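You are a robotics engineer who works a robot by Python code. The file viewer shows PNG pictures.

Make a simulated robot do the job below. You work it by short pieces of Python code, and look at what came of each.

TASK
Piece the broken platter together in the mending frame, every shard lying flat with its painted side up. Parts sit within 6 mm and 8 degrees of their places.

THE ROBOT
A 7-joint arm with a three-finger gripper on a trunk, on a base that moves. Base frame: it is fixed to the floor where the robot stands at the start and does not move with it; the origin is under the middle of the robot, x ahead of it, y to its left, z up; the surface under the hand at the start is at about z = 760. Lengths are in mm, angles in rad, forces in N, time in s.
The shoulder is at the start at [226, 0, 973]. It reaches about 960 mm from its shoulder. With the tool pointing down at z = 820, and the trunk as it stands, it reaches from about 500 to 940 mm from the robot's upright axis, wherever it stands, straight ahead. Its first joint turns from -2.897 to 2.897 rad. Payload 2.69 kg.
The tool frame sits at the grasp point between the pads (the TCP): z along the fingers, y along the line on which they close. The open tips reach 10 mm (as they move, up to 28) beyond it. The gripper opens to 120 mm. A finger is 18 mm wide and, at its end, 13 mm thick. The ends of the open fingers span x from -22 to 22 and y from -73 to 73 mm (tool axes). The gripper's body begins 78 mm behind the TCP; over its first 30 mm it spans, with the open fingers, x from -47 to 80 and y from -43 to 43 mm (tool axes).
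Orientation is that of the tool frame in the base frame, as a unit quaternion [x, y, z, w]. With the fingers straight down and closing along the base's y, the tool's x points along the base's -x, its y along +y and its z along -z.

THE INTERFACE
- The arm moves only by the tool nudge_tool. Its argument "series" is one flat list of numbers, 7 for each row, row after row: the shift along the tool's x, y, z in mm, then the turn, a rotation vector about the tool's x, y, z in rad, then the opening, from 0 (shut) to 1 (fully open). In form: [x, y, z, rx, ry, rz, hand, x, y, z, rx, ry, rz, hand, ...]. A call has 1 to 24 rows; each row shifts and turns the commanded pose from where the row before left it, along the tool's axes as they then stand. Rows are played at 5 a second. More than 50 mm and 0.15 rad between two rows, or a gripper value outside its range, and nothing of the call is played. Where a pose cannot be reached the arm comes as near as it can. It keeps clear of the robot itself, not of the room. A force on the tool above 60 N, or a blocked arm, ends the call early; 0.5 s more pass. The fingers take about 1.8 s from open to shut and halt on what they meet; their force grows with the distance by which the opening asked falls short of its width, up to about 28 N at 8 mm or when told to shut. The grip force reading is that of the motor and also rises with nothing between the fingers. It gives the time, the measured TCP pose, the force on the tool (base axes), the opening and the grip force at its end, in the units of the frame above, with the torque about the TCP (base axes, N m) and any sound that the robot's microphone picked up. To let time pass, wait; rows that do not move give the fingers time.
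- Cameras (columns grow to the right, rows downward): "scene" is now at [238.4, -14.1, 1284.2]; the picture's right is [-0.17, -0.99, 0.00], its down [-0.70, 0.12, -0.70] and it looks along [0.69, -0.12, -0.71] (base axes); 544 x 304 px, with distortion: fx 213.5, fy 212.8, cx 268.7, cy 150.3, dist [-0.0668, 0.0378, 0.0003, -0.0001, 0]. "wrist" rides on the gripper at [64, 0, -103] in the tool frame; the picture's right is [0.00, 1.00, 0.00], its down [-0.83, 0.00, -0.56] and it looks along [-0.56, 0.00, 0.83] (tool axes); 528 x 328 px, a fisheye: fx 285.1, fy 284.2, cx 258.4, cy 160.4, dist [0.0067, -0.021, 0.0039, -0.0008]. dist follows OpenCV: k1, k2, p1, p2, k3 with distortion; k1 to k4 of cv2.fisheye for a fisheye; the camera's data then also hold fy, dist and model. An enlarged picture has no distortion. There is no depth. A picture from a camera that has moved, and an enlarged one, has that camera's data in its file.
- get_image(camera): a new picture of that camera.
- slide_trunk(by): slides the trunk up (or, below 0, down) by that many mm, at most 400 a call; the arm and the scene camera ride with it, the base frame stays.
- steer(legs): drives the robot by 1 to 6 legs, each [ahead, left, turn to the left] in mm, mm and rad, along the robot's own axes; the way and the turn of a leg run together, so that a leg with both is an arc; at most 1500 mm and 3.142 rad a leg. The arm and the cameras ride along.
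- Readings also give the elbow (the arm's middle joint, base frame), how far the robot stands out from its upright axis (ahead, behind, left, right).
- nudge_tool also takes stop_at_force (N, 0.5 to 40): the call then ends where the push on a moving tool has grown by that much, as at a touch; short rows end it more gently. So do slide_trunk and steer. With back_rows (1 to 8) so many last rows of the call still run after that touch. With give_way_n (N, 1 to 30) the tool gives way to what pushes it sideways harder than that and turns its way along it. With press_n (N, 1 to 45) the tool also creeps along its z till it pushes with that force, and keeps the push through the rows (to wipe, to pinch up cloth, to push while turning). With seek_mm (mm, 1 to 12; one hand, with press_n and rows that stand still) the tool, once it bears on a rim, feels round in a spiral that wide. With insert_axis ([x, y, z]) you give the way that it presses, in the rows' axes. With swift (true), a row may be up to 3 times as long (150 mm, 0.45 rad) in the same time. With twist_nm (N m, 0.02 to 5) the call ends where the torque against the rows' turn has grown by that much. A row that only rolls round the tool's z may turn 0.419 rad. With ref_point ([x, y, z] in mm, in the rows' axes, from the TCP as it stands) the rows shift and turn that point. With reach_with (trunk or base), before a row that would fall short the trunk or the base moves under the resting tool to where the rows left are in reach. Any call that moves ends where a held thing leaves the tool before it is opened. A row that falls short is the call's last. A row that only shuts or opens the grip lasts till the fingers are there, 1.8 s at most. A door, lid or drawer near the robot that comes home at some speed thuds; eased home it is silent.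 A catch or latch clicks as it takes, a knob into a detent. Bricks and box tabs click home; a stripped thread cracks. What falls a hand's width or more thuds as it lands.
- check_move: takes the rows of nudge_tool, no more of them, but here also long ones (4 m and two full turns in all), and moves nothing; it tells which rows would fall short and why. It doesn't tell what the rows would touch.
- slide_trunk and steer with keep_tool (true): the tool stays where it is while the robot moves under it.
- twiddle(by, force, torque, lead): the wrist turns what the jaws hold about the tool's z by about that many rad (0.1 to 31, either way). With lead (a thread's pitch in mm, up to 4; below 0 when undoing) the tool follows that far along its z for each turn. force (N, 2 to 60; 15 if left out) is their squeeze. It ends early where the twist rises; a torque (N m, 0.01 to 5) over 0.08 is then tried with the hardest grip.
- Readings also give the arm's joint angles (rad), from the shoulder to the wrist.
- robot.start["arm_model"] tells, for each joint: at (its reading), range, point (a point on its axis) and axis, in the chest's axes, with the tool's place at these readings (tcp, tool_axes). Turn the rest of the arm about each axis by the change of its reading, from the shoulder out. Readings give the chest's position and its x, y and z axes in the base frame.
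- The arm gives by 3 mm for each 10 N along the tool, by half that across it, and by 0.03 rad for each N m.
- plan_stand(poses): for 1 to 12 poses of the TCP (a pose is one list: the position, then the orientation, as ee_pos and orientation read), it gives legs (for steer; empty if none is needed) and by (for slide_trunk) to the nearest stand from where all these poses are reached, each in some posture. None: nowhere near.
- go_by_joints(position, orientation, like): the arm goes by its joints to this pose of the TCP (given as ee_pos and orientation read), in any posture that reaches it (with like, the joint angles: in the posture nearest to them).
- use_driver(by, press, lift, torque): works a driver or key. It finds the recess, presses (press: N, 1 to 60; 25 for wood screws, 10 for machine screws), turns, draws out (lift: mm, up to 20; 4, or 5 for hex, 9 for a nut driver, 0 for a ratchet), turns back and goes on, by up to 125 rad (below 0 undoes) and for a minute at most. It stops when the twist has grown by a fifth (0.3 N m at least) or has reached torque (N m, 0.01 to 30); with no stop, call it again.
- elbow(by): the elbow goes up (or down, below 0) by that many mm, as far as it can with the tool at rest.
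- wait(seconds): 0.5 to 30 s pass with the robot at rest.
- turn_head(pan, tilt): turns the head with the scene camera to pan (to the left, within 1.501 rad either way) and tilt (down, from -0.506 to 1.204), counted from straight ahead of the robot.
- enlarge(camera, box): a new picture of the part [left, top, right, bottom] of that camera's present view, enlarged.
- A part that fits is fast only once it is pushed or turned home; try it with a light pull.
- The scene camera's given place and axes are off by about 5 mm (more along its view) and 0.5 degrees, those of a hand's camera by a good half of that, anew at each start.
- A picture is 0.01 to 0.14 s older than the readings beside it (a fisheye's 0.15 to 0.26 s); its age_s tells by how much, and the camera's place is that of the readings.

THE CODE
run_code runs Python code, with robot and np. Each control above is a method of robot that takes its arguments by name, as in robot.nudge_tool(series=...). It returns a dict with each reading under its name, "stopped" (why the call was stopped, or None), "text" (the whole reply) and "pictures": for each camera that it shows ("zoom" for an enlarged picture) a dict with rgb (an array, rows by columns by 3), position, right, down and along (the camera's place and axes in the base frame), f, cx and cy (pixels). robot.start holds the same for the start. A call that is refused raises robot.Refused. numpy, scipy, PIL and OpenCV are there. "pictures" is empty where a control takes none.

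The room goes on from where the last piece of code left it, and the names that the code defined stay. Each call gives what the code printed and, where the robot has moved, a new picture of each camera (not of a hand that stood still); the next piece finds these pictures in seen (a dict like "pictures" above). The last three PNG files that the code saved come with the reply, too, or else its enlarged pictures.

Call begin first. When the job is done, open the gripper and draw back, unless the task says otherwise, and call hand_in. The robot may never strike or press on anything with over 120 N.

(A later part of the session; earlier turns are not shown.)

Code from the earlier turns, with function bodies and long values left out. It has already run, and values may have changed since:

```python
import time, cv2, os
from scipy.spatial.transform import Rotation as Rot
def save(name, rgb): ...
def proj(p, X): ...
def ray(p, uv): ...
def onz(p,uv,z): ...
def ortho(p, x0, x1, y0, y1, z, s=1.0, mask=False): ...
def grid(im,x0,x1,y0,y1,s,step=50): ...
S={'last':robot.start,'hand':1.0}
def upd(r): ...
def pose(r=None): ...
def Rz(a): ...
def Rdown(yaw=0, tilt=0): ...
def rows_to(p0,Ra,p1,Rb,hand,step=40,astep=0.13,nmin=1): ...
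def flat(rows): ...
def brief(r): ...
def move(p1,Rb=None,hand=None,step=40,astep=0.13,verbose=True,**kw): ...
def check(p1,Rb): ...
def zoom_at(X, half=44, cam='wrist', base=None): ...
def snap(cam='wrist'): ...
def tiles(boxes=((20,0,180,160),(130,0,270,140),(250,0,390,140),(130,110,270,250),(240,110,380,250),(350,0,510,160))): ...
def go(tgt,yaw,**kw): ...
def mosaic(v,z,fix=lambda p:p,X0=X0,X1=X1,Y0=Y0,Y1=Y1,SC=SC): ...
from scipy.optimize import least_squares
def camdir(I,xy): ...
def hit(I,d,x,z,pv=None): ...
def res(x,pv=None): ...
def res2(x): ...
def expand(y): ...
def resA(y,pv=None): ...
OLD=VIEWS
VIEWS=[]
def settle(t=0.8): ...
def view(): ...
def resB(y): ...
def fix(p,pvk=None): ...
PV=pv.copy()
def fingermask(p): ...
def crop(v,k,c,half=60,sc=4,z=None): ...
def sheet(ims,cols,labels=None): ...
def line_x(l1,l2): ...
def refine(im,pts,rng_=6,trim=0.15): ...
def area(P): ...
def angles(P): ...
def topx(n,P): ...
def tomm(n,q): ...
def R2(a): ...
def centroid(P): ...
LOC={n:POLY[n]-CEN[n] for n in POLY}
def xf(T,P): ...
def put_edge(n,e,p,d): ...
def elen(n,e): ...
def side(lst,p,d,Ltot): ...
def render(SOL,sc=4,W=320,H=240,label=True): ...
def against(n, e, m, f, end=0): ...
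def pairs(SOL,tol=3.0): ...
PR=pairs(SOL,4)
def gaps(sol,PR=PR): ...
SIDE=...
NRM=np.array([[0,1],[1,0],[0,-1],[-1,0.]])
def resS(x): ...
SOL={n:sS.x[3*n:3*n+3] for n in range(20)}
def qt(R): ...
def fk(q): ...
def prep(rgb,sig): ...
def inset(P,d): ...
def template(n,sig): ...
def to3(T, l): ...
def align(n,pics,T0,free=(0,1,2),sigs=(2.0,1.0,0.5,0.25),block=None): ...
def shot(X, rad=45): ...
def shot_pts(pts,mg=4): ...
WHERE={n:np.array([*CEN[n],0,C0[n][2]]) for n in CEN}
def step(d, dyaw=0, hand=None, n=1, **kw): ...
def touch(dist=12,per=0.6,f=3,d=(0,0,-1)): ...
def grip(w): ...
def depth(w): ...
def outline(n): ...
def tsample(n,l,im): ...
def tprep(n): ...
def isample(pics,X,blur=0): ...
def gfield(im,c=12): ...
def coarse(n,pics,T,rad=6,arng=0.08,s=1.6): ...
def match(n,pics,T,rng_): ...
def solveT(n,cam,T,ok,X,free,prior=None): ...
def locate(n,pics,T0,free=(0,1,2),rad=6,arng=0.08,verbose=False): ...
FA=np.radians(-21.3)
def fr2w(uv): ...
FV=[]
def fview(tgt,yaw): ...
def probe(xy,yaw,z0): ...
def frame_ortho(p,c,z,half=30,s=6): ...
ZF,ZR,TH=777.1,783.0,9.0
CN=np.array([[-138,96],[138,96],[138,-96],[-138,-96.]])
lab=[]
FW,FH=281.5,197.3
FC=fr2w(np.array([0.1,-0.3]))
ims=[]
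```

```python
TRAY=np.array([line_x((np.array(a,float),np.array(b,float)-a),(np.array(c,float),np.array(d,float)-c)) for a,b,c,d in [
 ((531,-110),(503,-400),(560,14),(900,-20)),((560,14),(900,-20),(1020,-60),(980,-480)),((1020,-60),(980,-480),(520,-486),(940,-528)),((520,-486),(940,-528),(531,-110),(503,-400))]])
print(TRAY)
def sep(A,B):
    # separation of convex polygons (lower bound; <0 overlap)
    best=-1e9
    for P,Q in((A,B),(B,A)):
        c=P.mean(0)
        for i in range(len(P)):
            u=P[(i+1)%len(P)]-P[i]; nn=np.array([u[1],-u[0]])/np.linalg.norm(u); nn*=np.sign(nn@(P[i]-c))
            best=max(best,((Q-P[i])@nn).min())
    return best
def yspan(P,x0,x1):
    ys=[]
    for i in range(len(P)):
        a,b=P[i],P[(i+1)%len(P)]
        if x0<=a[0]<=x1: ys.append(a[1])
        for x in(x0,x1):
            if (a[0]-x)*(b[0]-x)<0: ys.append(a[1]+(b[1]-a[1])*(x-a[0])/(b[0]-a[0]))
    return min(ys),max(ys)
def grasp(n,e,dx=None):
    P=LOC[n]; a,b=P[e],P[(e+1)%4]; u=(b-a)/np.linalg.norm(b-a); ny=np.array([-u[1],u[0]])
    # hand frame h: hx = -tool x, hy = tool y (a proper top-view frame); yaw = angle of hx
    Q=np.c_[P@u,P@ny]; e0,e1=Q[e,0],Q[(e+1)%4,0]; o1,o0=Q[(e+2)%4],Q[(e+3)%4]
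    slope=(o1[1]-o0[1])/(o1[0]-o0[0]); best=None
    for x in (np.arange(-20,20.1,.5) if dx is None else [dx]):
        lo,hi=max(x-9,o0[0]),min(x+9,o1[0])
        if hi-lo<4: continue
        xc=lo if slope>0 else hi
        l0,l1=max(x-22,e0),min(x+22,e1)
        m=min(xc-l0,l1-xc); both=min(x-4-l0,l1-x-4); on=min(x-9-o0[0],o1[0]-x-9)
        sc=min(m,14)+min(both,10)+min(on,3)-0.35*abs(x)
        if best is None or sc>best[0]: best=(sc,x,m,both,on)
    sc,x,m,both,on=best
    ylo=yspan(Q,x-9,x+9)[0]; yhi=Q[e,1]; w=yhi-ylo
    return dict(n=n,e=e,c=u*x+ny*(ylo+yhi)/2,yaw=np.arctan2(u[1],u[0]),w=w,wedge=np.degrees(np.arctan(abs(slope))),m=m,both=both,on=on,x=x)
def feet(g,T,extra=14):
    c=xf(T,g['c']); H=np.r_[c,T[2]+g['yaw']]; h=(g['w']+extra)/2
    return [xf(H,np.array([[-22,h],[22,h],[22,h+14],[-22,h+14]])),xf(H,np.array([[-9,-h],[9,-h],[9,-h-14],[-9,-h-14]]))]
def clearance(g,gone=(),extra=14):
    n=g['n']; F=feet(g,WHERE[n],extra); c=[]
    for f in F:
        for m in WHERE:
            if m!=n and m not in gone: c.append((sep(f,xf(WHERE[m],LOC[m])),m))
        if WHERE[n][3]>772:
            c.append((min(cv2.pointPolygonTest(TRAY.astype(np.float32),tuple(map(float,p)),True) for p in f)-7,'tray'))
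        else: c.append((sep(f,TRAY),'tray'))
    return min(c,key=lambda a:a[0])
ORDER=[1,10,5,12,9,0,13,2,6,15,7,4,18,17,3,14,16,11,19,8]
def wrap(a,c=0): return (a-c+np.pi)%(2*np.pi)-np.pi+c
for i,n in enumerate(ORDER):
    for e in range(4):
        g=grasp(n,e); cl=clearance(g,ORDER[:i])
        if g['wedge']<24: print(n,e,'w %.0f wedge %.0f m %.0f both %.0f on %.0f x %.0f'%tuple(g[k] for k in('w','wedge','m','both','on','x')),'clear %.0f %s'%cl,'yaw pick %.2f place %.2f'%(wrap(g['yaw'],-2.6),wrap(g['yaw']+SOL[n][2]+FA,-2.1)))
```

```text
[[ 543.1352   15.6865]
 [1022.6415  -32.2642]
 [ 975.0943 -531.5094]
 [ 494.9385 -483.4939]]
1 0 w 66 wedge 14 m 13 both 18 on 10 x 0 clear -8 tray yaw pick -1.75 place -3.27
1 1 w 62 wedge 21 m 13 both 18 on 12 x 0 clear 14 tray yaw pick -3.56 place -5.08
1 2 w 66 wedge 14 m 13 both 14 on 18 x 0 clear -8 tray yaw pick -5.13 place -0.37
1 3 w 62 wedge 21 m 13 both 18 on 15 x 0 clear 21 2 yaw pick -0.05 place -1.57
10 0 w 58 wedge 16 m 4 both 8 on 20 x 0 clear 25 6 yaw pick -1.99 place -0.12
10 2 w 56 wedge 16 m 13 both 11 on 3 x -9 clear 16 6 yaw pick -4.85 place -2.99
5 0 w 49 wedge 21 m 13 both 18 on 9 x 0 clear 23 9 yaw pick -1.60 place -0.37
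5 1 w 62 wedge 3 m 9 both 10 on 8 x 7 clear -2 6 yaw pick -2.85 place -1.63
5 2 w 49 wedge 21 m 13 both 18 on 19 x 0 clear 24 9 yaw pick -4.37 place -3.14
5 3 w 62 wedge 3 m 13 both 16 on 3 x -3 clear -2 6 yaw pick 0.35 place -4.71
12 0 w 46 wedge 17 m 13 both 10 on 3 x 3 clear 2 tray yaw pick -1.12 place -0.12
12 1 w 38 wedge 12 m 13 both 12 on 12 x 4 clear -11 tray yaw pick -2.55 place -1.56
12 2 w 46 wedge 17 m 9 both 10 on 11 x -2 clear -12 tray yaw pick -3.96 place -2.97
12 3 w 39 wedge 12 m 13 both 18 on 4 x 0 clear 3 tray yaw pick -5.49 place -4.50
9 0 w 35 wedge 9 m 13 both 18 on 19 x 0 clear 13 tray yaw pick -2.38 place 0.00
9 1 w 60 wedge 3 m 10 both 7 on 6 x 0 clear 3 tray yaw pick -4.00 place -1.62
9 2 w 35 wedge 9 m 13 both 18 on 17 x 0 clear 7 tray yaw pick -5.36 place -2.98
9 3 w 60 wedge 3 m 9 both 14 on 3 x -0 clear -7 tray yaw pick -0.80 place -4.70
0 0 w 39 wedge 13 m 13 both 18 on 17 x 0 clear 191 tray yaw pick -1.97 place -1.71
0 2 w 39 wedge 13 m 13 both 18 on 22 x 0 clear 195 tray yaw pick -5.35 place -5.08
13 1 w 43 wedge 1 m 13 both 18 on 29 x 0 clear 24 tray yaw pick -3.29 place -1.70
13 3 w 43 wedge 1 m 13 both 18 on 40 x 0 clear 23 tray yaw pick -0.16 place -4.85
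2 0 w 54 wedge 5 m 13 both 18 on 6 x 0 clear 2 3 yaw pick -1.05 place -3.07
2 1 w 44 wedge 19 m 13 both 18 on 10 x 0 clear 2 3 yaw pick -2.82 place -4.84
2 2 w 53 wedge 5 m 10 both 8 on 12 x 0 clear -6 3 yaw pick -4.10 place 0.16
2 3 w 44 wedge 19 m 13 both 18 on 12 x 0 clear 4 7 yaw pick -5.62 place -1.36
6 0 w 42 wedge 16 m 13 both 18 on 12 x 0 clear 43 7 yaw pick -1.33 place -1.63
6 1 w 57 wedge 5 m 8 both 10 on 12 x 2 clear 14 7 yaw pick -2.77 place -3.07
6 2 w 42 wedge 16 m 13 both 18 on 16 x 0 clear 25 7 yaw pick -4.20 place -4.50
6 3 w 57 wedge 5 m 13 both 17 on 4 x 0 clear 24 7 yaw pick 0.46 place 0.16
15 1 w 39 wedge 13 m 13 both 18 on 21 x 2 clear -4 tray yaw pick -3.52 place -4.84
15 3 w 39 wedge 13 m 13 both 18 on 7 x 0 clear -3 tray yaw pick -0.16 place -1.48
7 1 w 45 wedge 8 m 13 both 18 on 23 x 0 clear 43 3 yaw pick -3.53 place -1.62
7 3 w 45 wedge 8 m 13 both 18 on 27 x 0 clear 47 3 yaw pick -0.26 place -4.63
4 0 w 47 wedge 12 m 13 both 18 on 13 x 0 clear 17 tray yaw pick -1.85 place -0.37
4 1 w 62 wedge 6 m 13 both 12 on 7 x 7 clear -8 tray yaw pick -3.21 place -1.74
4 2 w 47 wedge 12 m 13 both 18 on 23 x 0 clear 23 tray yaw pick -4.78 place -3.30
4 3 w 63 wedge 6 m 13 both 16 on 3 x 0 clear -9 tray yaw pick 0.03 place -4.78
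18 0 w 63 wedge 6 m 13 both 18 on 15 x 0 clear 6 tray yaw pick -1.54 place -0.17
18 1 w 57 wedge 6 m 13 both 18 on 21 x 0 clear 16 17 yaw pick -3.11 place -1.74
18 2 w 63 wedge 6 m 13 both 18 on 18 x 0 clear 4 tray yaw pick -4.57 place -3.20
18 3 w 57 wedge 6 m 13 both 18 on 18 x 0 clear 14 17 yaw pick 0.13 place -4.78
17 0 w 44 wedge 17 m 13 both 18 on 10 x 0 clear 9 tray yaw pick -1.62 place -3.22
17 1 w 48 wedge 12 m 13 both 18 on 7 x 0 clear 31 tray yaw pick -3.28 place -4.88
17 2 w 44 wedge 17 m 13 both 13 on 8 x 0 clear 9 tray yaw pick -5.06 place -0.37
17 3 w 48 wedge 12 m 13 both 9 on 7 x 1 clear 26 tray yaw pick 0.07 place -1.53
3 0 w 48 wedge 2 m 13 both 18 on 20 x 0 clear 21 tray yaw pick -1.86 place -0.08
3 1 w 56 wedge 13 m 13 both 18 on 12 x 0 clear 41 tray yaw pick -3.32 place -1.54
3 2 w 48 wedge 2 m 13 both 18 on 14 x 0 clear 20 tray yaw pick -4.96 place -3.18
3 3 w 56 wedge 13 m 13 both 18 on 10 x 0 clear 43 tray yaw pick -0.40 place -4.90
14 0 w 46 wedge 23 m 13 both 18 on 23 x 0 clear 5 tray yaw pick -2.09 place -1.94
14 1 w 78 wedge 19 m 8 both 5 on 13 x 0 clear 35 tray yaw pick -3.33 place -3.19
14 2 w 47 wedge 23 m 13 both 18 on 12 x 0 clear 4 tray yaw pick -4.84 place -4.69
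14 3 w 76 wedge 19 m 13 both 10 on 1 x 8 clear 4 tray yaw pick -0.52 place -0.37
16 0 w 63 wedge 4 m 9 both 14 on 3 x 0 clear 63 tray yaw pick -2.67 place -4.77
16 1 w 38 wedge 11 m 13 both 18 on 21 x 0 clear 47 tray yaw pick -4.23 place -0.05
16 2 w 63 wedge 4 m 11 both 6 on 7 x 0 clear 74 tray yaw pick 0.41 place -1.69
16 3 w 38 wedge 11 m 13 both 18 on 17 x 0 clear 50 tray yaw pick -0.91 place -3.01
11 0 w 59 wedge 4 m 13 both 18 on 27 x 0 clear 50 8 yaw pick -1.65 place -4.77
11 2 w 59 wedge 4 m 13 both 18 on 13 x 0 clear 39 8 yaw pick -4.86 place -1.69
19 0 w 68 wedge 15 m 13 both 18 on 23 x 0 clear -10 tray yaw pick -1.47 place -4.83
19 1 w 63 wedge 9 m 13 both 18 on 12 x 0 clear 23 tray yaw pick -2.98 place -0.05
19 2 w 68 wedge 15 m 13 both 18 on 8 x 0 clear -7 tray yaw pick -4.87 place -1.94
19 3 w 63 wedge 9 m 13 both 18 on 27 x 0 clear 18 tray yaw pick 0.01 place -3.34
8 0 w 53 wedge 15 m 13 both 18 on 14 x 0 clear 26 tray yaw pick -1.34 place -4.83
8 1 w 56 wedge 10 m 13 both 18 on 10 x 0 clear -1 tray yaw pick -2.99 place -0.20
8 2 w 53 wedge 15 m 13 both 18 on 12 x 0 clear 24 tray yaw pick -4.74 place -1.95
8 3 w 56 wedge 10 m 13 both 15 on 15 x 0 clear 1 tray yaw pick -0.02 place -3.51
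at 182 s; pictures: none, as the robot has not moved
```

```python
S['yaw']=FA
def cur_yaw():
    R=pose()[1]; y=np.arctan2(-R[0,1],R[1,1]); S['yaw']=wrap(y,S['yaw']); return S['yaw']
def path_rows(p1,yaw,tilt=0,step_=40,astep=0.14):
    p0,Ra=pose(); y0=cur_yaw(); d=np.array(p1,float)-p0
    e0=Rot.from_matrix(Rdown(y0).T@Ra).as_rotvec(); e1=np.array([0,tilt,0.])
    n=max(1,int(np.ceil(np.linalg.norm(d)/step_)),int(np.ceil((abs(yaw-y0)+np.linalg.norm(e1-e0))/astep)))
    rows=[];R=Ra
    for i in range(1,n+1):
        Rn=Rdown(y0+(yaw-y0)*i/n)@Rot.from_rotvec(e0+(e1-e0)*i/n).as_matrix()
        rows.append(list(R.T@d/n)+list(Rot.from_matrix(R.T@Rn).as_rotvec())+[S['hand']]); R=Rn
    return rows
class Halt(Exception): pass
def merged(rows,k):
    out=[]
    for i in range(0,len(rows),k):
        R=np.eye(3);t=np.zeros(3)
        for r in rows[i:i+k]: t=t+R@r[:3]; R=R@Rot.from_rotvec(r[3:6]).as_matrix()
        out.append(list(t)+list(Rot.from_matrix(R).as_rotvec())+[rows[i][6]])
    return out
def goto(p1,yaw=None,tilt=0,step_=40,**kw):
    if yaw is None: yaw=cur_yaw()
    rows=path_rows(p1,yaw,tilt,step_)
    c=robot.check_move(series=flat(merged(rows,int(np.ceil(len(rows)/24)))))['text']
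    if 'every row' not in c: raise Halt('goto %s %.2f: %s'%(np.round(p1),yaw,c))
    y0=S['yaw']
    for i in range(0,len(rows),24):
        r=upd(robot.nudge_tool(series=flat(rows[i:i+24]),**kw)); S['yaw']=y0+(yaw-y0)*min(len(rows),i+24)/len(rows)
        if r['stopped']: raise Halt('goto stopped: '+r['text'])
    return r
def look(t=0.6):
    settle(t); return fix(snap())
def see(n,T,free=(0,1,2,3),rad=6,arng=0.08,grow=5):
    T=np.r_[T,0,0][:6]
    z=shot_pts(to3(T,inset(LOC[n],-grow-rad*0.5)))
    T,q=locate(n,z,T,free,rad,arng); return T,q,z
def tool_from_cam(z):
    # TCP and tool axes that belong to this picture's calibrated camera
    Rc=np.stack([z['right'],z['down'],z['along']],1); Rt=Rc@RCT.T
    return z['position']-Rt@CAMT,Rt
A_=[];B_=[]
for v in VIEWS+OLD:
    f=fix(v['full']); A_.append(v['R'].T@np.stack([f['right'],f['down'],f['along']],1)); B_.append(v['R'].T@(f['position']-v['tcp']))
RCT=Rot.from_matrix(np.array(A_)).mean().as_matrix(); CAMT=np.mean(B_,0); print(CAMT,RCT)
CAMT[2]=-103.15
def tyaw(Rt): return np.arctan2(-Rt[0,1],Rt[1,1])
def pick_err(g,T,z,gd):
    p,Rt=tool_from_cam(z); d=depth(g['w']-1)
    tip=p+Rt@[0,0,d-gd]
    want=np.r_[xf(T,g['c']),T[3]]
    return want-tip, wrap(T[2]+g['yaw']-tyaw(Rt))
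def approach(g,yaw,gd=4.0,extra=14):
    n=g['n']; T=WHERE[n]; c=xf(T,g['c']); zt=T[3]+depth(g['w']-1)-gd
    S['hand']=(g['w']+extra)/120
    p=pose()[0]
    if p[2]<850: goto([p[0],p[1],860])
    goto([*c,max(860,zt+60)],wrap(T[2]+g['yaw'],yaw)); goto([*c,zt+25])
    look(); T,q,z=see(n,T,rad=8); d,a=pick_err(g,T,z,gd); print('hover',T[:4],q,d,round(a,3))
    if q['inl']<0.35: raise Halt('poor view')
    step(d+[0,0,8],a); look(); T,q,z=see(n,T,rad=3,arng=0.02); d,a=pick_err(g,T,z,gd); print('low',q,d,round(a,3))
    if q['inl']<0.35 or np.hypot(*d[:2])>3: raise Halt('poor view or off')
    r=step(d,a,n=5,stop_at_force=4)
    if r['stopped']: raise Halt(r['text'])
    for it in range(4):
        look(); T,q,z=see(n,T,rad=3,arng=0.02); d,a=pick_err(g,T,z,gd); print('down',q,d,round(a,3))
        if abs(d[2])<0.45 and np.hypot(*d[:2])<1.5: break
        r=step(d,a,stop_at_force=4)
    WHERE[n]=np.r_[T[:3],WHERE[n][3]]; S['T']=T
g=grasp(1,3); approach(g,-0.05)
```

```text
[  66.8788    1.2619 -103.558 ] [[ 0.0162 -0.8322 -0.5542]
 [ 0.9999  0.0149  0.0069]
 [ 0.0025 -0.5543  0.8323]]
hover [ 584.2634 -140.7219    0.0005  775.4846] {'inl': 1.0, 'n': 1501, 'cs': 0.85, 'vis': 1.0, 'rms': 0.06} [  1.0103  -1.7235 -24.3701] -0.0
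low {'inl': 0.99, 'n': 1499, 'cs': 0.87, 'vis': 1.0, 'rms': 0.062} [-0.2879 -0.7177 -8.9228] -0.0
down {'inl': 1.0, 'n': 1501, 'cs': 0.87, 'vis': 1.0, 'rms': 0.061} [-1.104   0.0324  0.5133] 0.0
down {'inl': 1.0, 'n': 1501, 'cs': 0.82, 'vis': 1.0, 'rms': 0.059} [-0.0823  0.015   0.4526] -0.0
down {'inl': 0.99, 'n': 1500, 'cs': 0.89, 'vis': 1.0, 'rms': 0.06} [-0.093   0.038   0.5108] -0.0
down {'inl': 0.99, 'n': 1500, 'cs': 0.88, 'vis': 1.0, 'rms': 0.061} [-0.0942  0.0391  0.5123] -0.0
at 194 s; pictures: scene, wrist, 515_zoom.png, 519_zoom.png, 523_zoom.png
```

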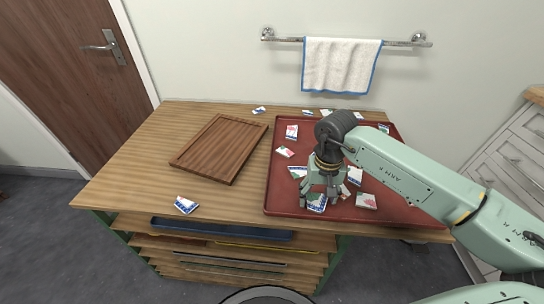

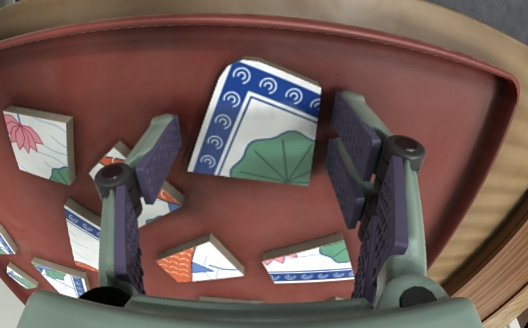

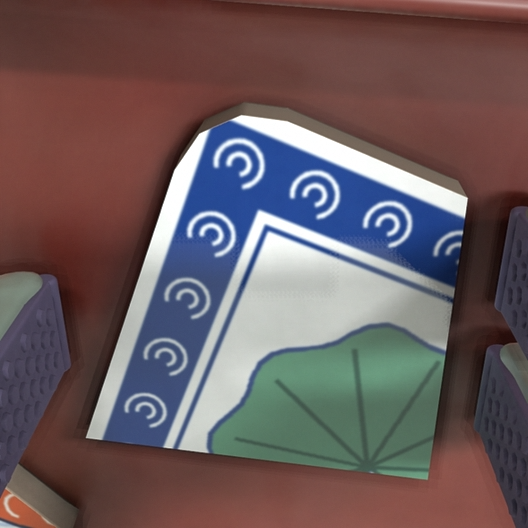

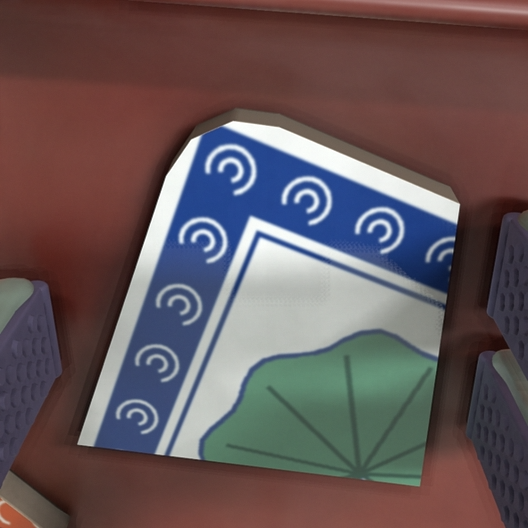

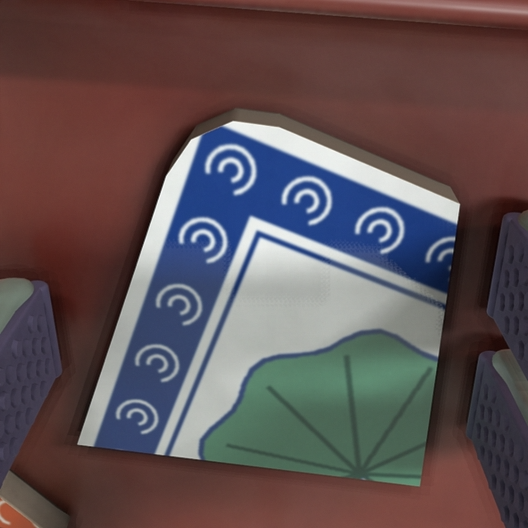

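```python
def T2M(T):
    M_=np.eye(4); M_[:3,:3]=Rot.from_rotvec([T[4],T[5],0]).as_matrix()@Rz(T[2]); M_[:3,3]=T[[0,1,3]]; return M_
def M2T(M_):
    nz=M_[:3,2]; ax=np.cross([0,0,1],nz); s=np.linalg.norm(ax); rv=ax/max(s,1e-12)*np.arcsin(min(s,1))
    R=Rot.from_rotvec(rv).as_matrix().T@M_[:3,:3]
    return np.array([M_[0,3],M_[1,3],np.arctan2(R[1,0],R[0,0]),M_[2,3],rv[0],rv[1]])
def toolM(z):
    p,Rt=tool_from_cam(z); M_=np.eye(4); M_[:3,:3]=Rt; M_[:3,3]=p; return M_
def inhand(n,f,rad=3,arng=0.04,T=None):
    if T is None: T=M2T(toolM(f)@S['H'])
    T,q,z=see(n,T,free=range(6),rad=rad,arng=arng)
    H=np.linalg.inv(toolM(z))@T2M(T)
    return T,q,z,H
def hdesc(H):
    w=S['last']['gripper_width']
    return 'in hand xyz %s depth %.1f tilt %s yaw %.3f w %.1f gf %.1f'%(np.round(H[:3,3],1),depth(w)-H[2,3],np.round(H[:2,2],3),np.arctan2(H[1,0],-H[0,0]),w,S['last']['grasp_force'])
def close_lift(g,sq=5):
    n=g['n']; r=grip(g['w']-sq); f=look(0.8); print(brief(S['last']))
    T,q,z,H=inhand(n,f,5,0.12,S['T']); print('closed',q,hdesc(H)); S['H']=H
    if q['inl']<0.3: raise Halt('poor view')
    r=step([0,0,8],n=3); r=step([0,0,25],n=2); f=look()
    T,q,z,H=inhand(n,f); print('lifted',q,hdesc(H),S['last']['force'])
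    if q['inl']<0.3: raise Halt('poor view')
    S['H']=H; S['g']=g
close_lift(g)
```

```text
pos [585.4, -142.0, 796.8] F [-0.2, -0.4, -0.1] w 61.6 gf 13.5 stop None
closed {'inl': 0.99, 'n': 1488, 'cs': 0.81, 'vis': 1.0, 'rms': 0.065} in hand xyz [ 0.   2.2 22.6] depth 3.4 tilt [ 0.002 -0.005] yaw 0.050 w 61.6 gf 13.5
lifted {'inl': 0.98, 'n': 1483, 'cs': 0.84, 'vis': 1.0, 'rms': 0.065} in hand xyz [ 0.   2.2 22.7] depth 3.4 tilt [ 0.002 -0.005] yaw 0.050 w 61.6 gf 13.5 [-0.7, -0.5, -1.1]
at 198 s; pictures: scene, wrist, 529_zoom.png, 534_zoom.png
```

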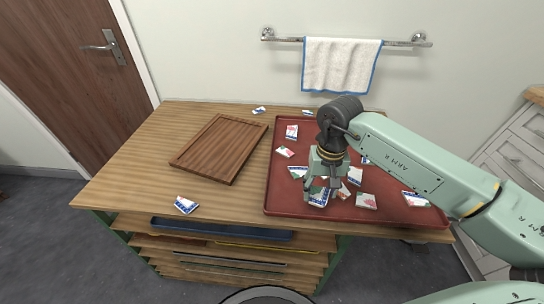

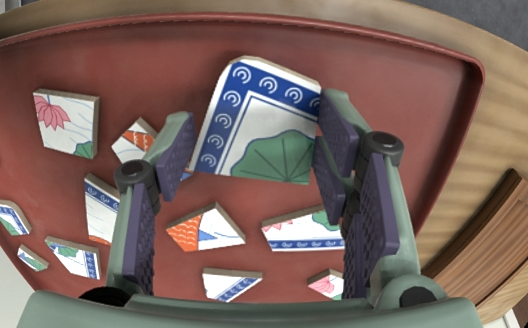

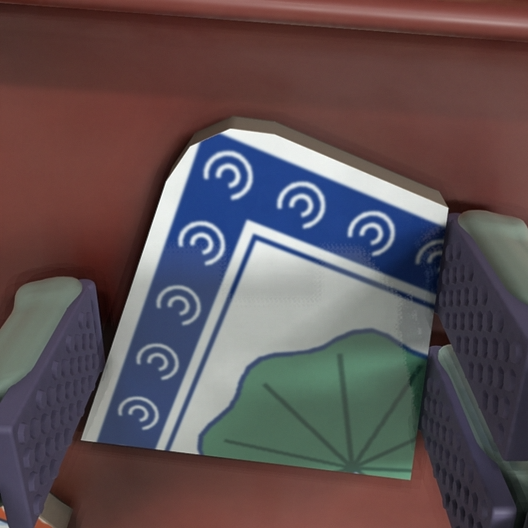

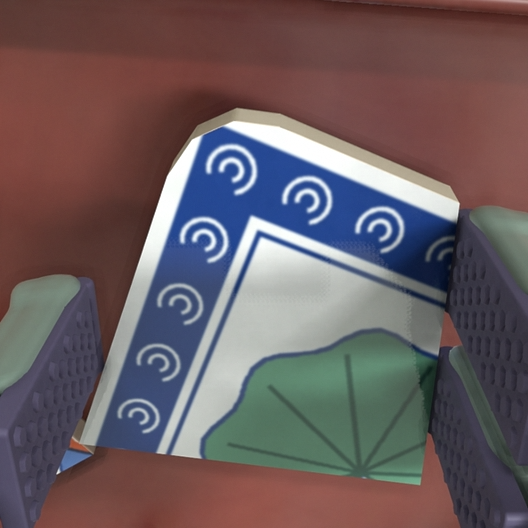

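```python
PLACED={}   # n -> pose (u,v,theta) in the frame
def edge_gaps(n,T,placed,PRs=None):
    # gaps (both ends of every shared edge) to the placed neighbours and the rims
    out=[]; sol=dict(placed); sol[n]=T
    for pr in PR:
        a,b=pr[0],pr[2]
        if n in(a,b) and a in sol and b in sol and pr[6]>8: out.append((b if a==n else a,gaps({a:sol[a],b:sol[b]},[pr])))
    for (m,e),k in SIDE.items():
        if m==n: out.append((['top','right','bottom','left'][k],(FH if k%2==0 else FW)/2-xf(T,LOC[n][[e,(e+1)%4]])@NRM[k]))
    return out
def target(n,gap,placed=None):
    placed=PLACED if placed is None else placed
    placed={m:t for m,t in placed.items() if m!=n}
    def rr(x):
        T=SOL[n]+x*[1,1,.02]; r=[]
        for k,gp in edge_gaps(n,T,placed):
            if k in('bottom','right'): r+=list(np.minimum(gp-gap,0))
            else: r+=list(np.where(gp<gap,2,1)*(gp-gap))
        return np.r_[r,x*[.01,.01,1.0]]
    return SOL[n]+least_squares(rr,np.zeros(3)).x*[1,1,.02]
def gstr(n,T,placed=None):
    placed=PLACED if placed is None else placed
    return ' '.join('%s:[%.1f %.1f]'%(k,*gp) for k,gp in edge_gaps(n,T,{m:t for m,t in placed.items() if m!=n}))
sim={}
for n in ORDER:
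    sim[n]=target(n,0.1,sim); print(n,np.round(sim[n]-SOL[n],2),gstr(n,sim[n],sim))
def F2W(t,F=None):
    F=np.r_[FC,FA] if F is None else F
    return np.r_[xf(F,t[:2]),t[2]+F[2]]
def W2F(T,F=None):
    F=np.r_[FC,FA] if F is None else F
    return np.r_[(T[:2]-F[:2])@R2(F[2]),wrap(T[2]-F[2])]
def tool_for(n,t,h):
    # tool pose that puts the held shard at frame pose t with its underside h over the floor
    W=F2W(t); H=S['H']; yaw=W[2]-np.arctan2(H[1,0],-H[0,0])
    return np.array([W[0],W[1],ZF+TH+h])-Rdown(yaw)@H[:3,3],yaw
def carry(n,yawc,h=14):
    p1,yaw=tool_for(n,target(n,2.0),h); yaw=wrap(yaw,yawc); p=pose()[0]
    goto([p[0],p[1],865]); goto([p1[0],p1[1],865],yaw); goto(p1,step_=25)
def topview(pics,c,z,F=None,half=60,s=5,polys=()):
    F=np.r_[FC,FA] if F is None else F
    g_=(np.arange(2*half*s)-half*s)/s; uv=np.stack(np.meshgrid(g_,-g_),-1)+c
    X=np.concatenate([xf(F,uv),np.full(uv.shape[:2]+(1,),z)],-1)
    im=np.clip(isample(pics,X)[0],0,255).astype(np.uint8)
    for P,col in polys:
        q=np.c_[(P[:,0]-c[0]+half)*s,(c[1]-P[:,1]+half)*s]; cv2.polylines(im,[np.round(q*16).astype(np.int32)],True,col,1,cv2.LINE_AA,4)
    return im
RECT=lambda d=0: np.array([[-1,1],[1,1],[1,-1],[-1,-1.]])*[FW/2+d,FH/2+d]
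carry(1,-1.57); f=look(); T,q,z,H=inhand(1,f); print(q,hdesc(H)); t=W2F(T); print(t,T[3]-TH-ZF,gstr(1,t))
z2=shot(np.r_[T[:2],ZR],70)
save('a.png',topview([z2],t[:2],ZR,half=70,s=6,polys=[(RECT(),(0,255,0)),(RECT(22),(0,255,0)),(xf(t,outline(1)),(255,0,0))]))
```

```text
1 [-0.68  0.62 -0.  ] top:[0.2 0.1] left:[0.1 0.1]
10 [-0.62  1.01 -0.  ] 1:[0.1 0.2] left:[0.1 0.1]
5 [-1.27  0.83 -0.  ] 1:[0.1 0.1] top:[0.1 0.1]
12 [-0.87  0.8  -0.  ] 1:[0.0 0.3] 10:[0.3 0.1]
9 [-1.45  1.23 -0.  ] 5:[0.1 0.2] 12:[0.1 0.1]
0 [-0.56  1.55 -0.  ] 10:[0.2 0.1] bottom:[2.4 2.5] left:[0.1 0.1]
13 [-0.84  1.2   0.  ] 0:[0.1 0.1] 10:[0.0 0.2] 12:[0.2 0.1] bottom:[1.9 2.0]
2 [-1.16  1.2   0.01] 13:[0.2 0.1] 12:[-0.1 -0.0] 9:[0.8 0.7]
6 [-1.63  1.46  0.  ] 2:[0.3 0.0] 9:[0.3 0.0]
15 [-1.19  1.26  0.01] 13:[0.1 0.3] 2:[0.8 -0.1] bottom:[2.2 2.1]
7 [-1.59  1.6   0.01] 15:[-0.0 0.5] 2:[0.0 0.2] 6:[0.0 0.6] bottom:[2.8 2.3]
4 [-1.59  0.79  0.  ] 5:[0.0 0.3] 9:[0.1 0.3] top:[0.2 0.1]
18 [-1.79  1.12  0.  ] 4:[0.4 0.0] 9:[0.1 0.1] 6:[0.1 0.2]
17 [-1.96  0.67  0.  ] 4:[0.1 0.0] 18:[0.2 0.2] top:[0.1 0.2]
3 [-1.93  0.86  0.01] 17:[0.5 -0.0] 18:[-0.1 0.9]
14 [-2.13  0.64  0.  ] 17:[-0.1 0.4] 3:[0.6 0.1] top:[0.2 0.1] right:[3.0 2.8]
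16 [-1.83  1.14 -0.  ] 7:[0.5 0.0] 3:[0.2 -0.1] 18:[0.4 0.6]
11 [-1.76  1.53  0.  ] 16:[0.2 0.1] 7:[0.3 0.0] bottom:[2.5 2.2]
19 [-2.02  1.02  0.  ] 14:[0.1 0.0] 11:[-0.0 0.2] 3:[0.8 0.0] 16:[0.1 0.4] right:[2.9 2.6]
8 [-2.1   1.37  0.  ] 19:[0.1 0.2] 11:[0.2 0.1] right:[2.8 3.0] bottom:[2.3 2.2]
{'inl': 0.99, 'n': 1497, 'cs': 0.87, 'vis': 1.0, 'rms': 0.06} in hand xyz [-0.   2.1 22.8] depth 3.3 tilt [ 0.002 -0.005] yaw 0.051 w 61.1 gf 14.0
[-110.7271   61.0392   -1.1461] 13.291929210140552 top:[4.3 4.1] left:[2.8 2.7]
at 203 s; pictures: scene, wrist, a.png
```

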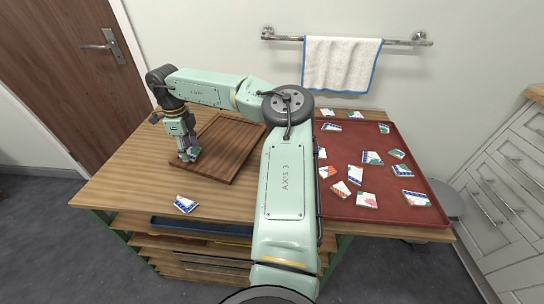

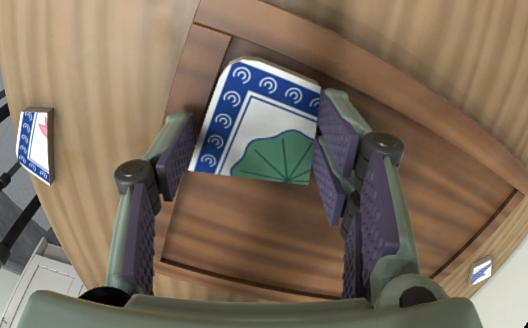

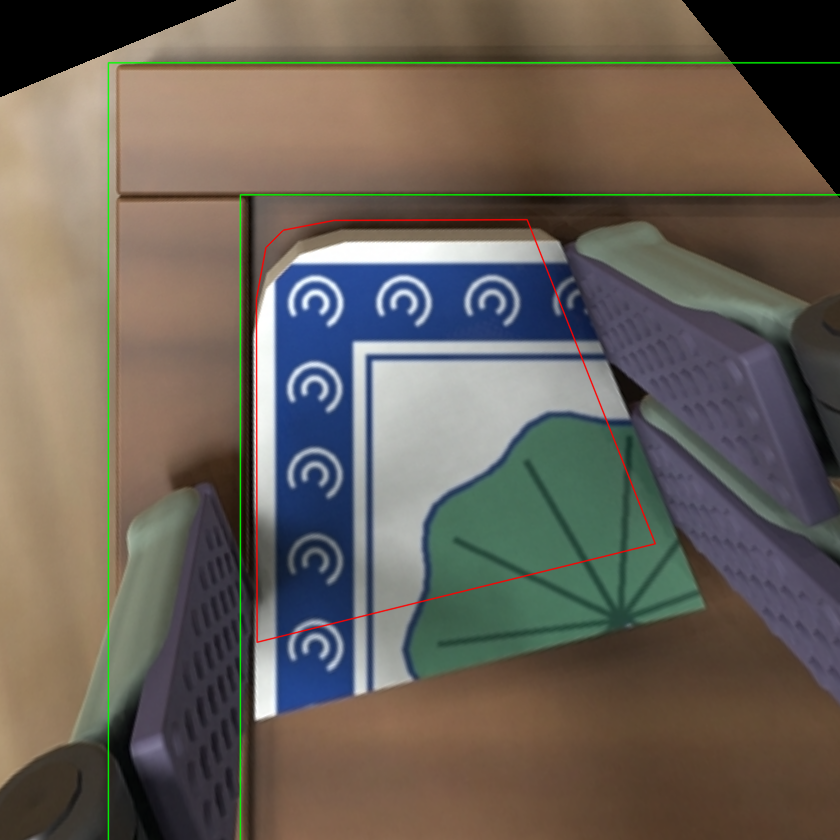

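```python
RW=21.8
def rim_segments():
    L=[]; a,b=FW/2,FH/2
    for k,nn in enumerate(NRM):
        d=np.array([nn[1],-nn[0]]); half=a if k%2==0 else b; off=b if k%2==0 else a
        for s0 in np.linspace(-half+8,half-8,int(half/7)):
            L.append((nn*(off+0.15)+d*s0,d,nn,ZR-0.25,'in')); L.append((nn*(off+RW-0.1)+d*s0,d,nn,ZR-0.25,'out')); L.append((nn*off+d*s0,d,nn,ZF,'foot'))
    for su in(-1,1):
        for sv in(-1,1): L.append((np.array([su*(a+11),sv*b]),np.array([1.,0]),np.array([0,sv*1.]),ZR-0.3,'seam'))
    return L
def rim_fit(pics,F=None,dz=0,rad=3.0,fitz=False,fita=False,hide=(),show=False):
    F=np.r_[FC,FA] if F is None else F; cam=pics[0]['position']; segs=[]
    o=np.arange(-40,41)*0.15; ts=np.linspace(-6,6,25)
    SG=rim_segments()
    uv=np.array([c+ts[:,None,None]*d+o[None,:,None]*nn for c,d,nn,z,k in SG]); zz=np.array([s[3] for s in SG])+dz
    X=np.concatenate([xf(F,uv),np.broadcast_to(zz[:,None,None,None],uv.shape[:3]+(1,))],-1)
    v,have=isample(pics,X.reshape(-1,len(o),3)); v=v.reshape(X.shape); have=have.reshape(X.shape[:3])
    camf=(cam[:2]-F[:2])@R2(F[2]); E=[];A=[];info=[]
    for i,(c,d,nn,z,k) in enumerate(SG):
        if not have[i][:,10:-10].all(): continue
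        facing=(camf-c)@nn/(cam[2]-z)
        if k=='foot' and facing>-0.15: continue
        wood=(v[i,...,0]>v[i,...,2]*1.15)&(v[i,...,0]>v[i,...,1]*1.03)
        if k=='foot' and wood[:,20:-20].mean()<0.9: continue
        w=np.where(wood&have[i],1,0.); 
        if w[:,44:].mean()<0.85 and k=='in': continue
        if w[:,20:-20].mean()<0.85 and k!='in': continue
        pr=(np.log(v[i].sum(2)+30)*w).sum(0)/np.maximum(w.sum(0),1); okk=cv2.erode((w.mean(0)>0.6).astype(np.uint8)[None],np.ones((1,9)))[0]>0
        from scipy.ndimage import gaussian_filter1d as gf1
        if k in('seam','foot'): e=np.maximum(gf1(pr,2.0,order=2),0)*3
        elif k=='in': e=np.maximum(gf1(pr,1.5,order=1),0)
        else: e=np.abs(gf1(pr,1.5,order=1)-gf1(pr,8,order=1))
        e=e*okk; e=e/(e.max()+0.004)
        E.append(e*(2 if k=='seam' else 1)); A.append([nn[0],nn[1],c[0]*nn[1]-c[1]*nn[0],facing]); info.append((k,c))
    if len(E)<3: return F,dz,dict(n=len(E))
    E=np.array(E);A=np.array(A)
    def score(x):   # x: du,dv,dtheta,dz  (many)
        off=x@(A*[1,1,1,-1]).T; k=np.clip(off/0.15+40,0,79.99); k0=k.astype(int); f=k-k0; N=np.arange(len(E))
        return (E[N,k0]*(1-f)+E[N,k0+1]*f).mean(1)
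    gs=np.arange(-rad,rad+.01,.2)
    G=np.stack(np.meshgrid(gs,gs,np.arange(-.012,.0121,.002) if fita else [0],np.arange(-2,2.1,.4) if fitz else [0]),-1).reshape(-1,4)
    sc=np.concatenate([score(G[i:i+20000]) for i in range(0,len(G),20000)]); x=G[sc.argmax()]
    gs=np.arange(-.25,.26,.05)
    G=x+np.stack(np.meshgrid(gs,gs,np.arange(-.002,.0021,.0004) if fita else [0],np.arange(-.4,.41,.1) if fitz else [0]),-1).reshape(-1,4)
    sc=score(G); x=G[sc.argmax()]
    if show:
        off=(A*[1,1,1,-1])@x
        for k in('in','out','foot','seam'):
            for j,nn in enumerate(NRM):
                m=[i for i in range(len(E)) if info[i][0]==k and np.allclose(A[i,:2],nn)]
                if m: print(k,j,len(m),np.round(np.median(o[E[m].argmax(1)]-off[m]),2),end=' | ')
        print()
    return np.r_[xf(F,x[:2]),F[2]+x[2]],dz+x[3],dict(n=len(E),nu=int((A[:,0]!=0).sum()),nv=int((A[:,1]!=0).sum()),sc=round(float(sc.max()),2),x=np.round(x,4))
print(rim_fit([z2],show=True))
for k in (11,10,12):
    print(rim_fit([fix(t,PV[k]) for t in VIEWS[k]['z']],fitz=True,fita=True,show=True))
print(rim_fit([z for z in FV[0]['z']],fitz=True,fita=True,show=True))
```

```text
in 0 6 0.3 | in 3 5 0.15 | out 0 5 -0.15 | out 3 4 0.38 | seam 0 1 0.15 | 
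(array([844.7183, 167.22  ,  -0.3718]), np.float64(0.0), {'n': 21, 'nu': 9, 'nv': 12, 'sc': 0.74, 'x': array([ 1.5 , -0.45,  0.  ,  0.  ])})
in 0 19 -0.22 | in 1 13 -0.44 | in 2 20 0.06 | in 3 14 0.45 | out 0 17 0.05 | out 1 9 0.16 | out 2 20 0.32 | out 3 14 -0.12 | foot 0 20 0.95 | foot 1 14 1.05 | seam 0 1 0.14 | seam 2 2 0.1 | 
(array([841.5403, 168.5664,  -0.3722]), np.float64(-5.551115123125783e-16), {'n': 163, 'nu': 64, 'nv': 99, 'sc': 0.57, 'x': array([-1.95  , -0.35  , -0.0004, -0.    ])})
in 0 16 -0.4 | in 1 14 -0.26 | in 2 11 0.17 | in 3 3 -2.37 | out 0 13 0.01 | out 1 14 -0.01 | out 2 10 -0.25 | foot 0 17 0.96 | foot 1 14 2.89 | foot 3 3 0.03 | seam 0 2 0.05 | seam 2 1 0.17 | 
(array([841.305 , 168.9265,  -0.3718]), np.float64(0.49999999999999933), {'n': 118, 'nu': 48, 'nv': 70, 'sc': 0.6, 'x': array([-2.3, -0.1,  0. ,  0.5])})
in 0 8 -0.18 | in 2 14 -0.22 | in 3 14 -0.1 | out 0 8 -0.04 | out 2 15 0.21 | out 3 14 0.03 | foot 0 9 1.18 | seam 0 1 0.22 | seam 2 1 -0.28 | 
(array([841.4676, 168.3801,  -0.3726]), np.float64(0.2999999999999994), {'n': 84, 'nu': 28, 'nv': 56, 'sc': 0.72, 'x': array([-1.95  , -0.55  , -0.0008,  0.3   ])})
in 0 8 0.06 | in 1 6 -0.71 | in 2 7 -0.25 | in 3 4 0.24 | out 0 8 -0.13 | out 1 6 -0.09 | out 2 7 -0.16 | out 3 6 -0.19 | foot 0 7 0.36 | foot 1 6 0.85 | foot 2 7 0.35 | seam 0 2 0.03 | seam 2 2 0.01 | 
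(array([843.2331, 168.2284,  -0.3714]), np.float64(0.5999999999999993), {'n': 76, 'nu': 28, 'nv': 48, 'sc': 0.62, 'x': array([-0.25  , -0.05  ,  0.0004,  0.6   ])})
at 203 s; pictures: none, as the robot has not moved
```

```python
_rs=rim_segments
def rim_segments(): return [s for s in _rs() if s[4]!='foot']
def stepF(du,dv,dh,da=0,about=None,**kw):
    d=np.r_[R2(FA)@[du,dv],dh]
    if da and about is not None:
        r=pose()[0][:2]-about; d[:2]+=R2(da)@r-r
    return step(d,da,**kw)
def meas_rim(n):
    f=look(); T,q,z,H=inhand(n,f); z2=shot(np.r_[T[:2],ZR],80)
    dz=(z['position'][2]-103.35-pose()[0][2])/2
    F,dz,qq=rim_fit([z2],dz=dz); t=W2F(T,F); h=T[3]-TH-ZF-dz
    print('h %.1f'%h,gstr(n,t),'da %.4f'%(t[2]-SOL[n][2]),qq,'F',S['last']['force'],hdesc(H))
    S['dbg']=(z2,F,t,dz); return t,h,T
t,h,T=meas_rim(1); tg=target(1,2.0)
stepF(*(tg-t)[:2],8.5-h,wrap(tg[2]-t[2]),T[:2]); t,h,T=meas_rim(1)
r=stepF(0,0,2.5-h,n=8,stop_at_force=3); print(r['stopped']); t,h,T=meas_rim(1)
def dbg(n):
    z2,F,t,dz=S['dbg']; save('a.png',topview([z2],t[:2],ZR+dz,F,half=70,s=6,polys=[(RECT(),(0,255,0)),(RECT(RW),(0,255,0)),(xf(t,outline(n)),(255,0,0))]))
dbg(1)
```

```text
h 13.8 top:[3.9 3.7] left:[1.4 1.3] da 0.0000 {'n': 25, 'nu': 11, 'nv': 14, 'sc': 0.74, 'x': array([ 1.35, -0.45,  0.  ,  0.  ])} F [0.3, 0.4, -0.9] in hand xyz [-0.   2.1 22.8] depth 3.3 tilt [ 0.002 -0.005] yaw 0.051 w 61.1 gf 13.7
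h 8.3 top:[1.9 1.7] left:[2.4 2.3] da 0.0003 {'n': 26, 'nu': 12, 'nv': 14, 'sc': 0.76, 'x': array([ 0.3 , -1.05,  0.  ,  0.  ])} F [0.3, -0.3, 0.3] in hand xyz [-0.1  2.1 22.8] depth 3.3 tilt [ 0.002 -0.005] yaw 0.051 w 61.1 gf 13.6
None
h 3.0 top:[0.3 0.2] left:[3.0 2.9] da 0.0005 {'n': 24, 'nu': 9, 'nv': 15, 'sc': 0.64, 'x': array([1.35, 0.9 , 0.  , 0.  ])} F [-0.1, -0.2, -1.1] in hand xyz [-0.1  2.1 22.8] depth 3.3 tilt [ 0.002 -0.005] yaw 0.051 w 61.1 gf 13.7
at 207 s; pictures: scene, wrist, a.png
```

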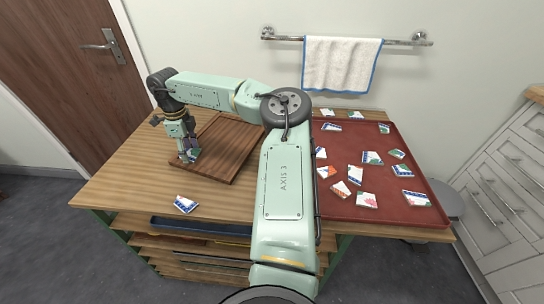

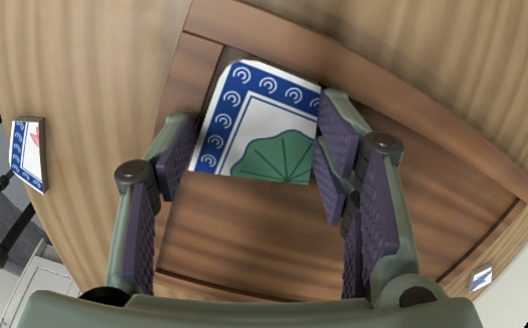

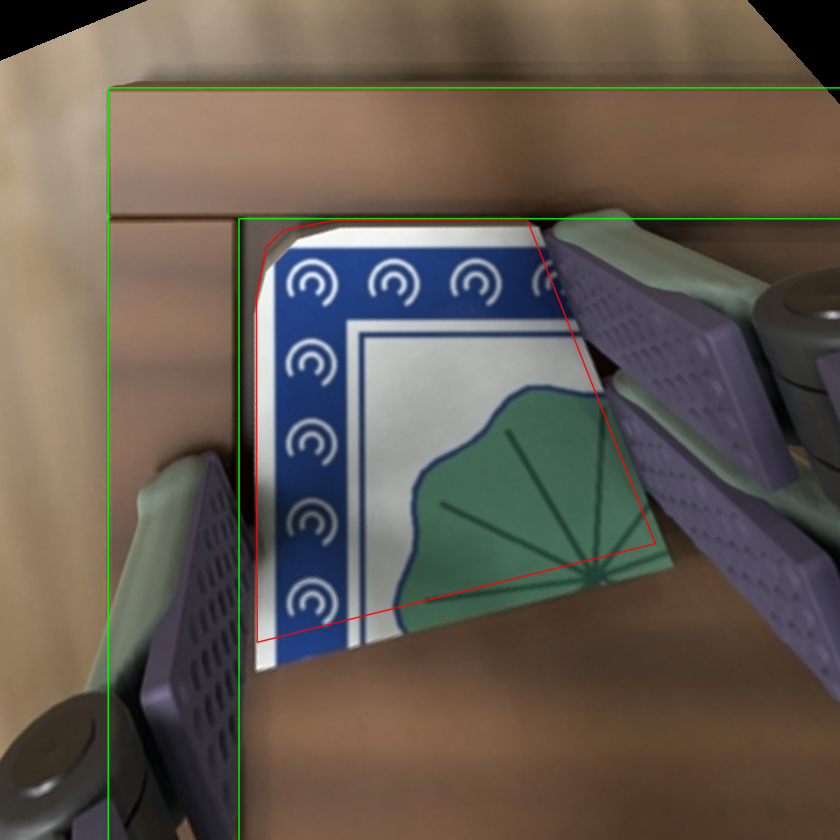

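```python
r=stepF(-3.0,0,-1.6,n=3); t,h,T=meas_rim(1); print(S['last']['ft_torque'])
```

```text
h 2.3 top:[0.1 -0.0] left:[1.2 1.1] da -0.0003 {'n': 26, 'nu': 12, 'nv': 14, 'sc': 0.68, 'x': array([-0.75, -1.65,  0.  ,  0.  ])} F [-0.7, 0.3, -1.2] in hand xyz [-0.1  2.1 22.8] depth 3.3 tilt [ 0.002 -0.005] yaw 0.051 w 61.1 gf 13.6
[-0.01, 0.01, -0.03]
at 209 s; pictures: scene, wrist, 565_zoom.png, 566_zoom.png
```

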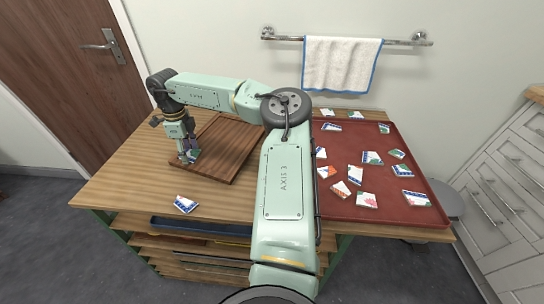

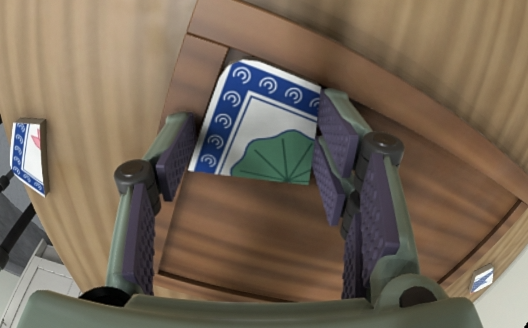

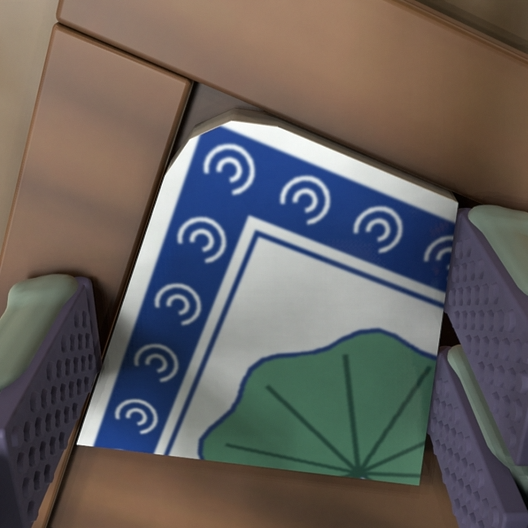

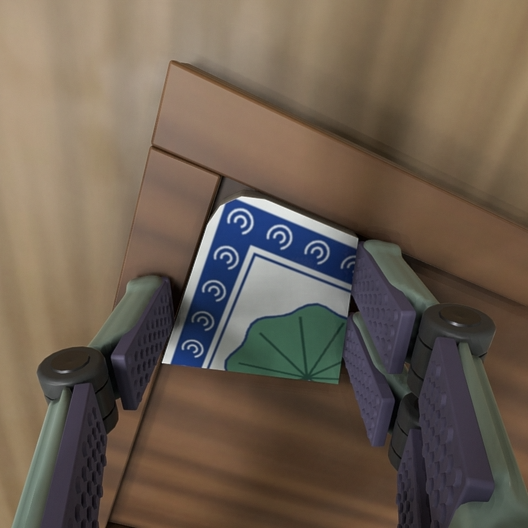

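```python
r=stepF(-1.3,0,-1.0,n=1); t,h,T=meas_rim(1); print(S['last']['ft_torque'])
```

```text
h 1.3 top:[0.7 0.6] left:[0.3 0.3] da -0.0028 {'n': 27, 'nu': 12, 'nv': 15, 'sc': 0.62, 'x': array([0.75, 0.15, 0.  , 0.  ])} F [2.8, -0.7, -0.4] in hand xyz [-0.1  2.1 22.8] depth 3.3 tilt [ 0.002 -0.005] yaw 0.052 w 61.1 gf 13.4
[0.02, -0.06, -0.05]
at 210 s; pictures: scene, wrist, 571_zoom.png, 572_zoom.png
```

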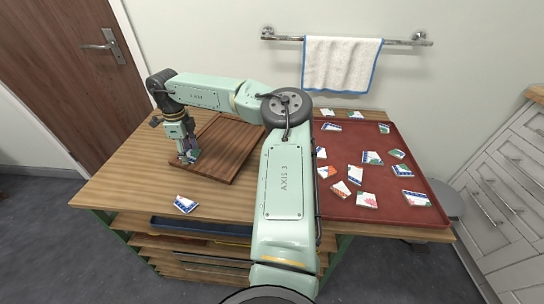

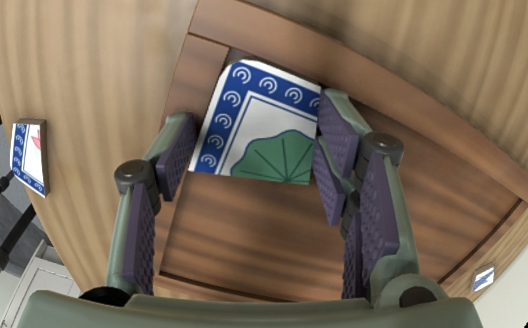

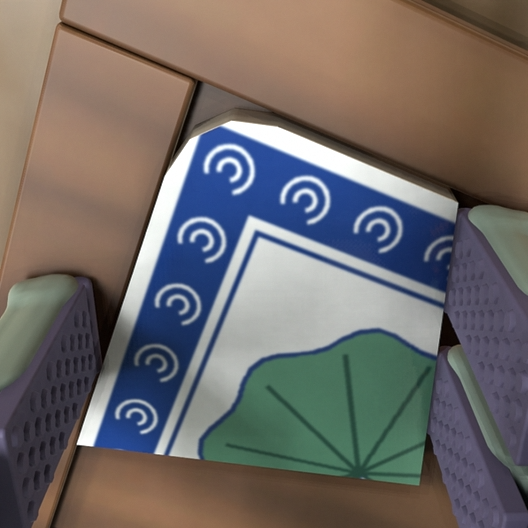

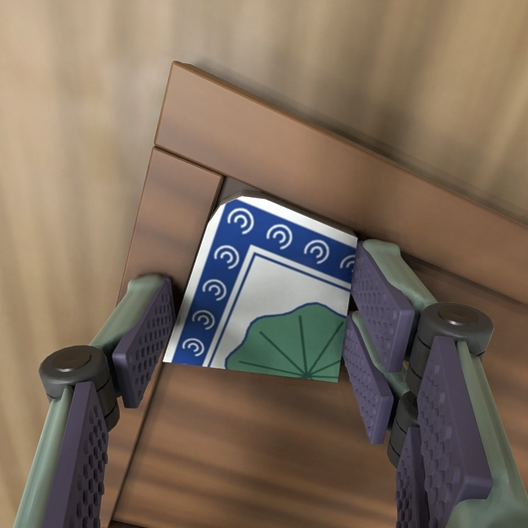

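```python
def release(n,t,extra=8):
    w=S['last']['gripper_width']; grip(w+extra); settle(0.5); step([0,0,12],n=3); step([0,0,30]); PLACED[n]=np.array(t); WHERE.pop(n,None)
def survey(ns=None,at=None,yaw=None,zz=905,verbose=True,pic=True):
    ns=list(PLACED) if ns is None else ns
    c=np.mean([F2W(PLACED[n])[:2] for n in ns],0) if at is None else np.array(at)
    yaw=cur_yaw() if yaw is None else yaw
    S['hand']=1.0; goto([*(c-R2(yaw)@[5,0]),zz],yaw); f=look(1.0)
    for _ in range(3):
        if S['last']['gripper_width']>118: break
        f=look(0.6)
    pics=[fix(dict(robot.enlarge(camera='wrist',box=list(b))['pictures']['zoom'])) for b in ((150,0,370,190),(40,0,260,190),(260,0,480,190),(140,120,380,290))]
    dz=(f['position'][2]-103.35-pose()[0][2])/2
    Ts={}
    for n in ns:
        W=F2W(PLACED[n]); T0=np.r_[W,ZF+TH+dz]; T,q=locate(n,pics,T0,free=(0,1,2,3),rad=4,arng=0.04)
        Ts[n]=(T,q)
    good=[n for n in ns if Ts[n][1]['inl']>0.4]
    zs=np.array([Ts[n][0][3] for n in good]); zc=np.median(np.r_[zs,ZF+TH+dz]); dz=zc-ZF-TH
    F,dz,qq=rim_fit(pics,dz=dz,rad=4,fita=True)
    if verbose: print('rim',qq,'dz %.1f'%dz)
    for n in good:
        T=Ts[n][0].copy(); d=T[[0,1,3]]-f['position']; X=f['position']+d*(zc-f['position'][2])/d[2]
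        T,q=locate(n,pics,np.r_[X[:2],T[2],zc],rad=0); t=W2F(T,F); t[2]=wrap(t[2],SOL[n][2]); PLACED[n]=t
    for n in ns:
        if verbose:
            prev={m:PLACED[m] for m in list(PLACED)[:list(PLACED).index(n)]}
            print(n,'ok' if n in good else 'NOT SEEN',np.round((PLACED[n]-SOL[n])*[1,1,57.3],1),'z %.1f'%(Ts[n][0][3]-zc),gstr(n,PLACED[n],prev),Ts[n][1]['inl'])
    S['sv']=(pics,F,zc)
    if pic:
        im=topview(pics,np.zeros(2),zc,F,half=170,s=3.5 if False else 4)[200:-200]; save('top.png',im)
release(1,t); survey(yaw=FA-0.6)
```

```text
rim {'n': 113, 'nu': 51, 'nv': 62, 'sc': 0.68, 'x': array([ 1.35 , -1.55 , -0.002,  0.   ])} dz 1.1
1 ok [-0.5 -0.1 -0.2] z 0.6 top:[0.9 0.9] left:[0.2 0.3] 1.0
at 215 s; pictures: scene, wrist, top.png
```

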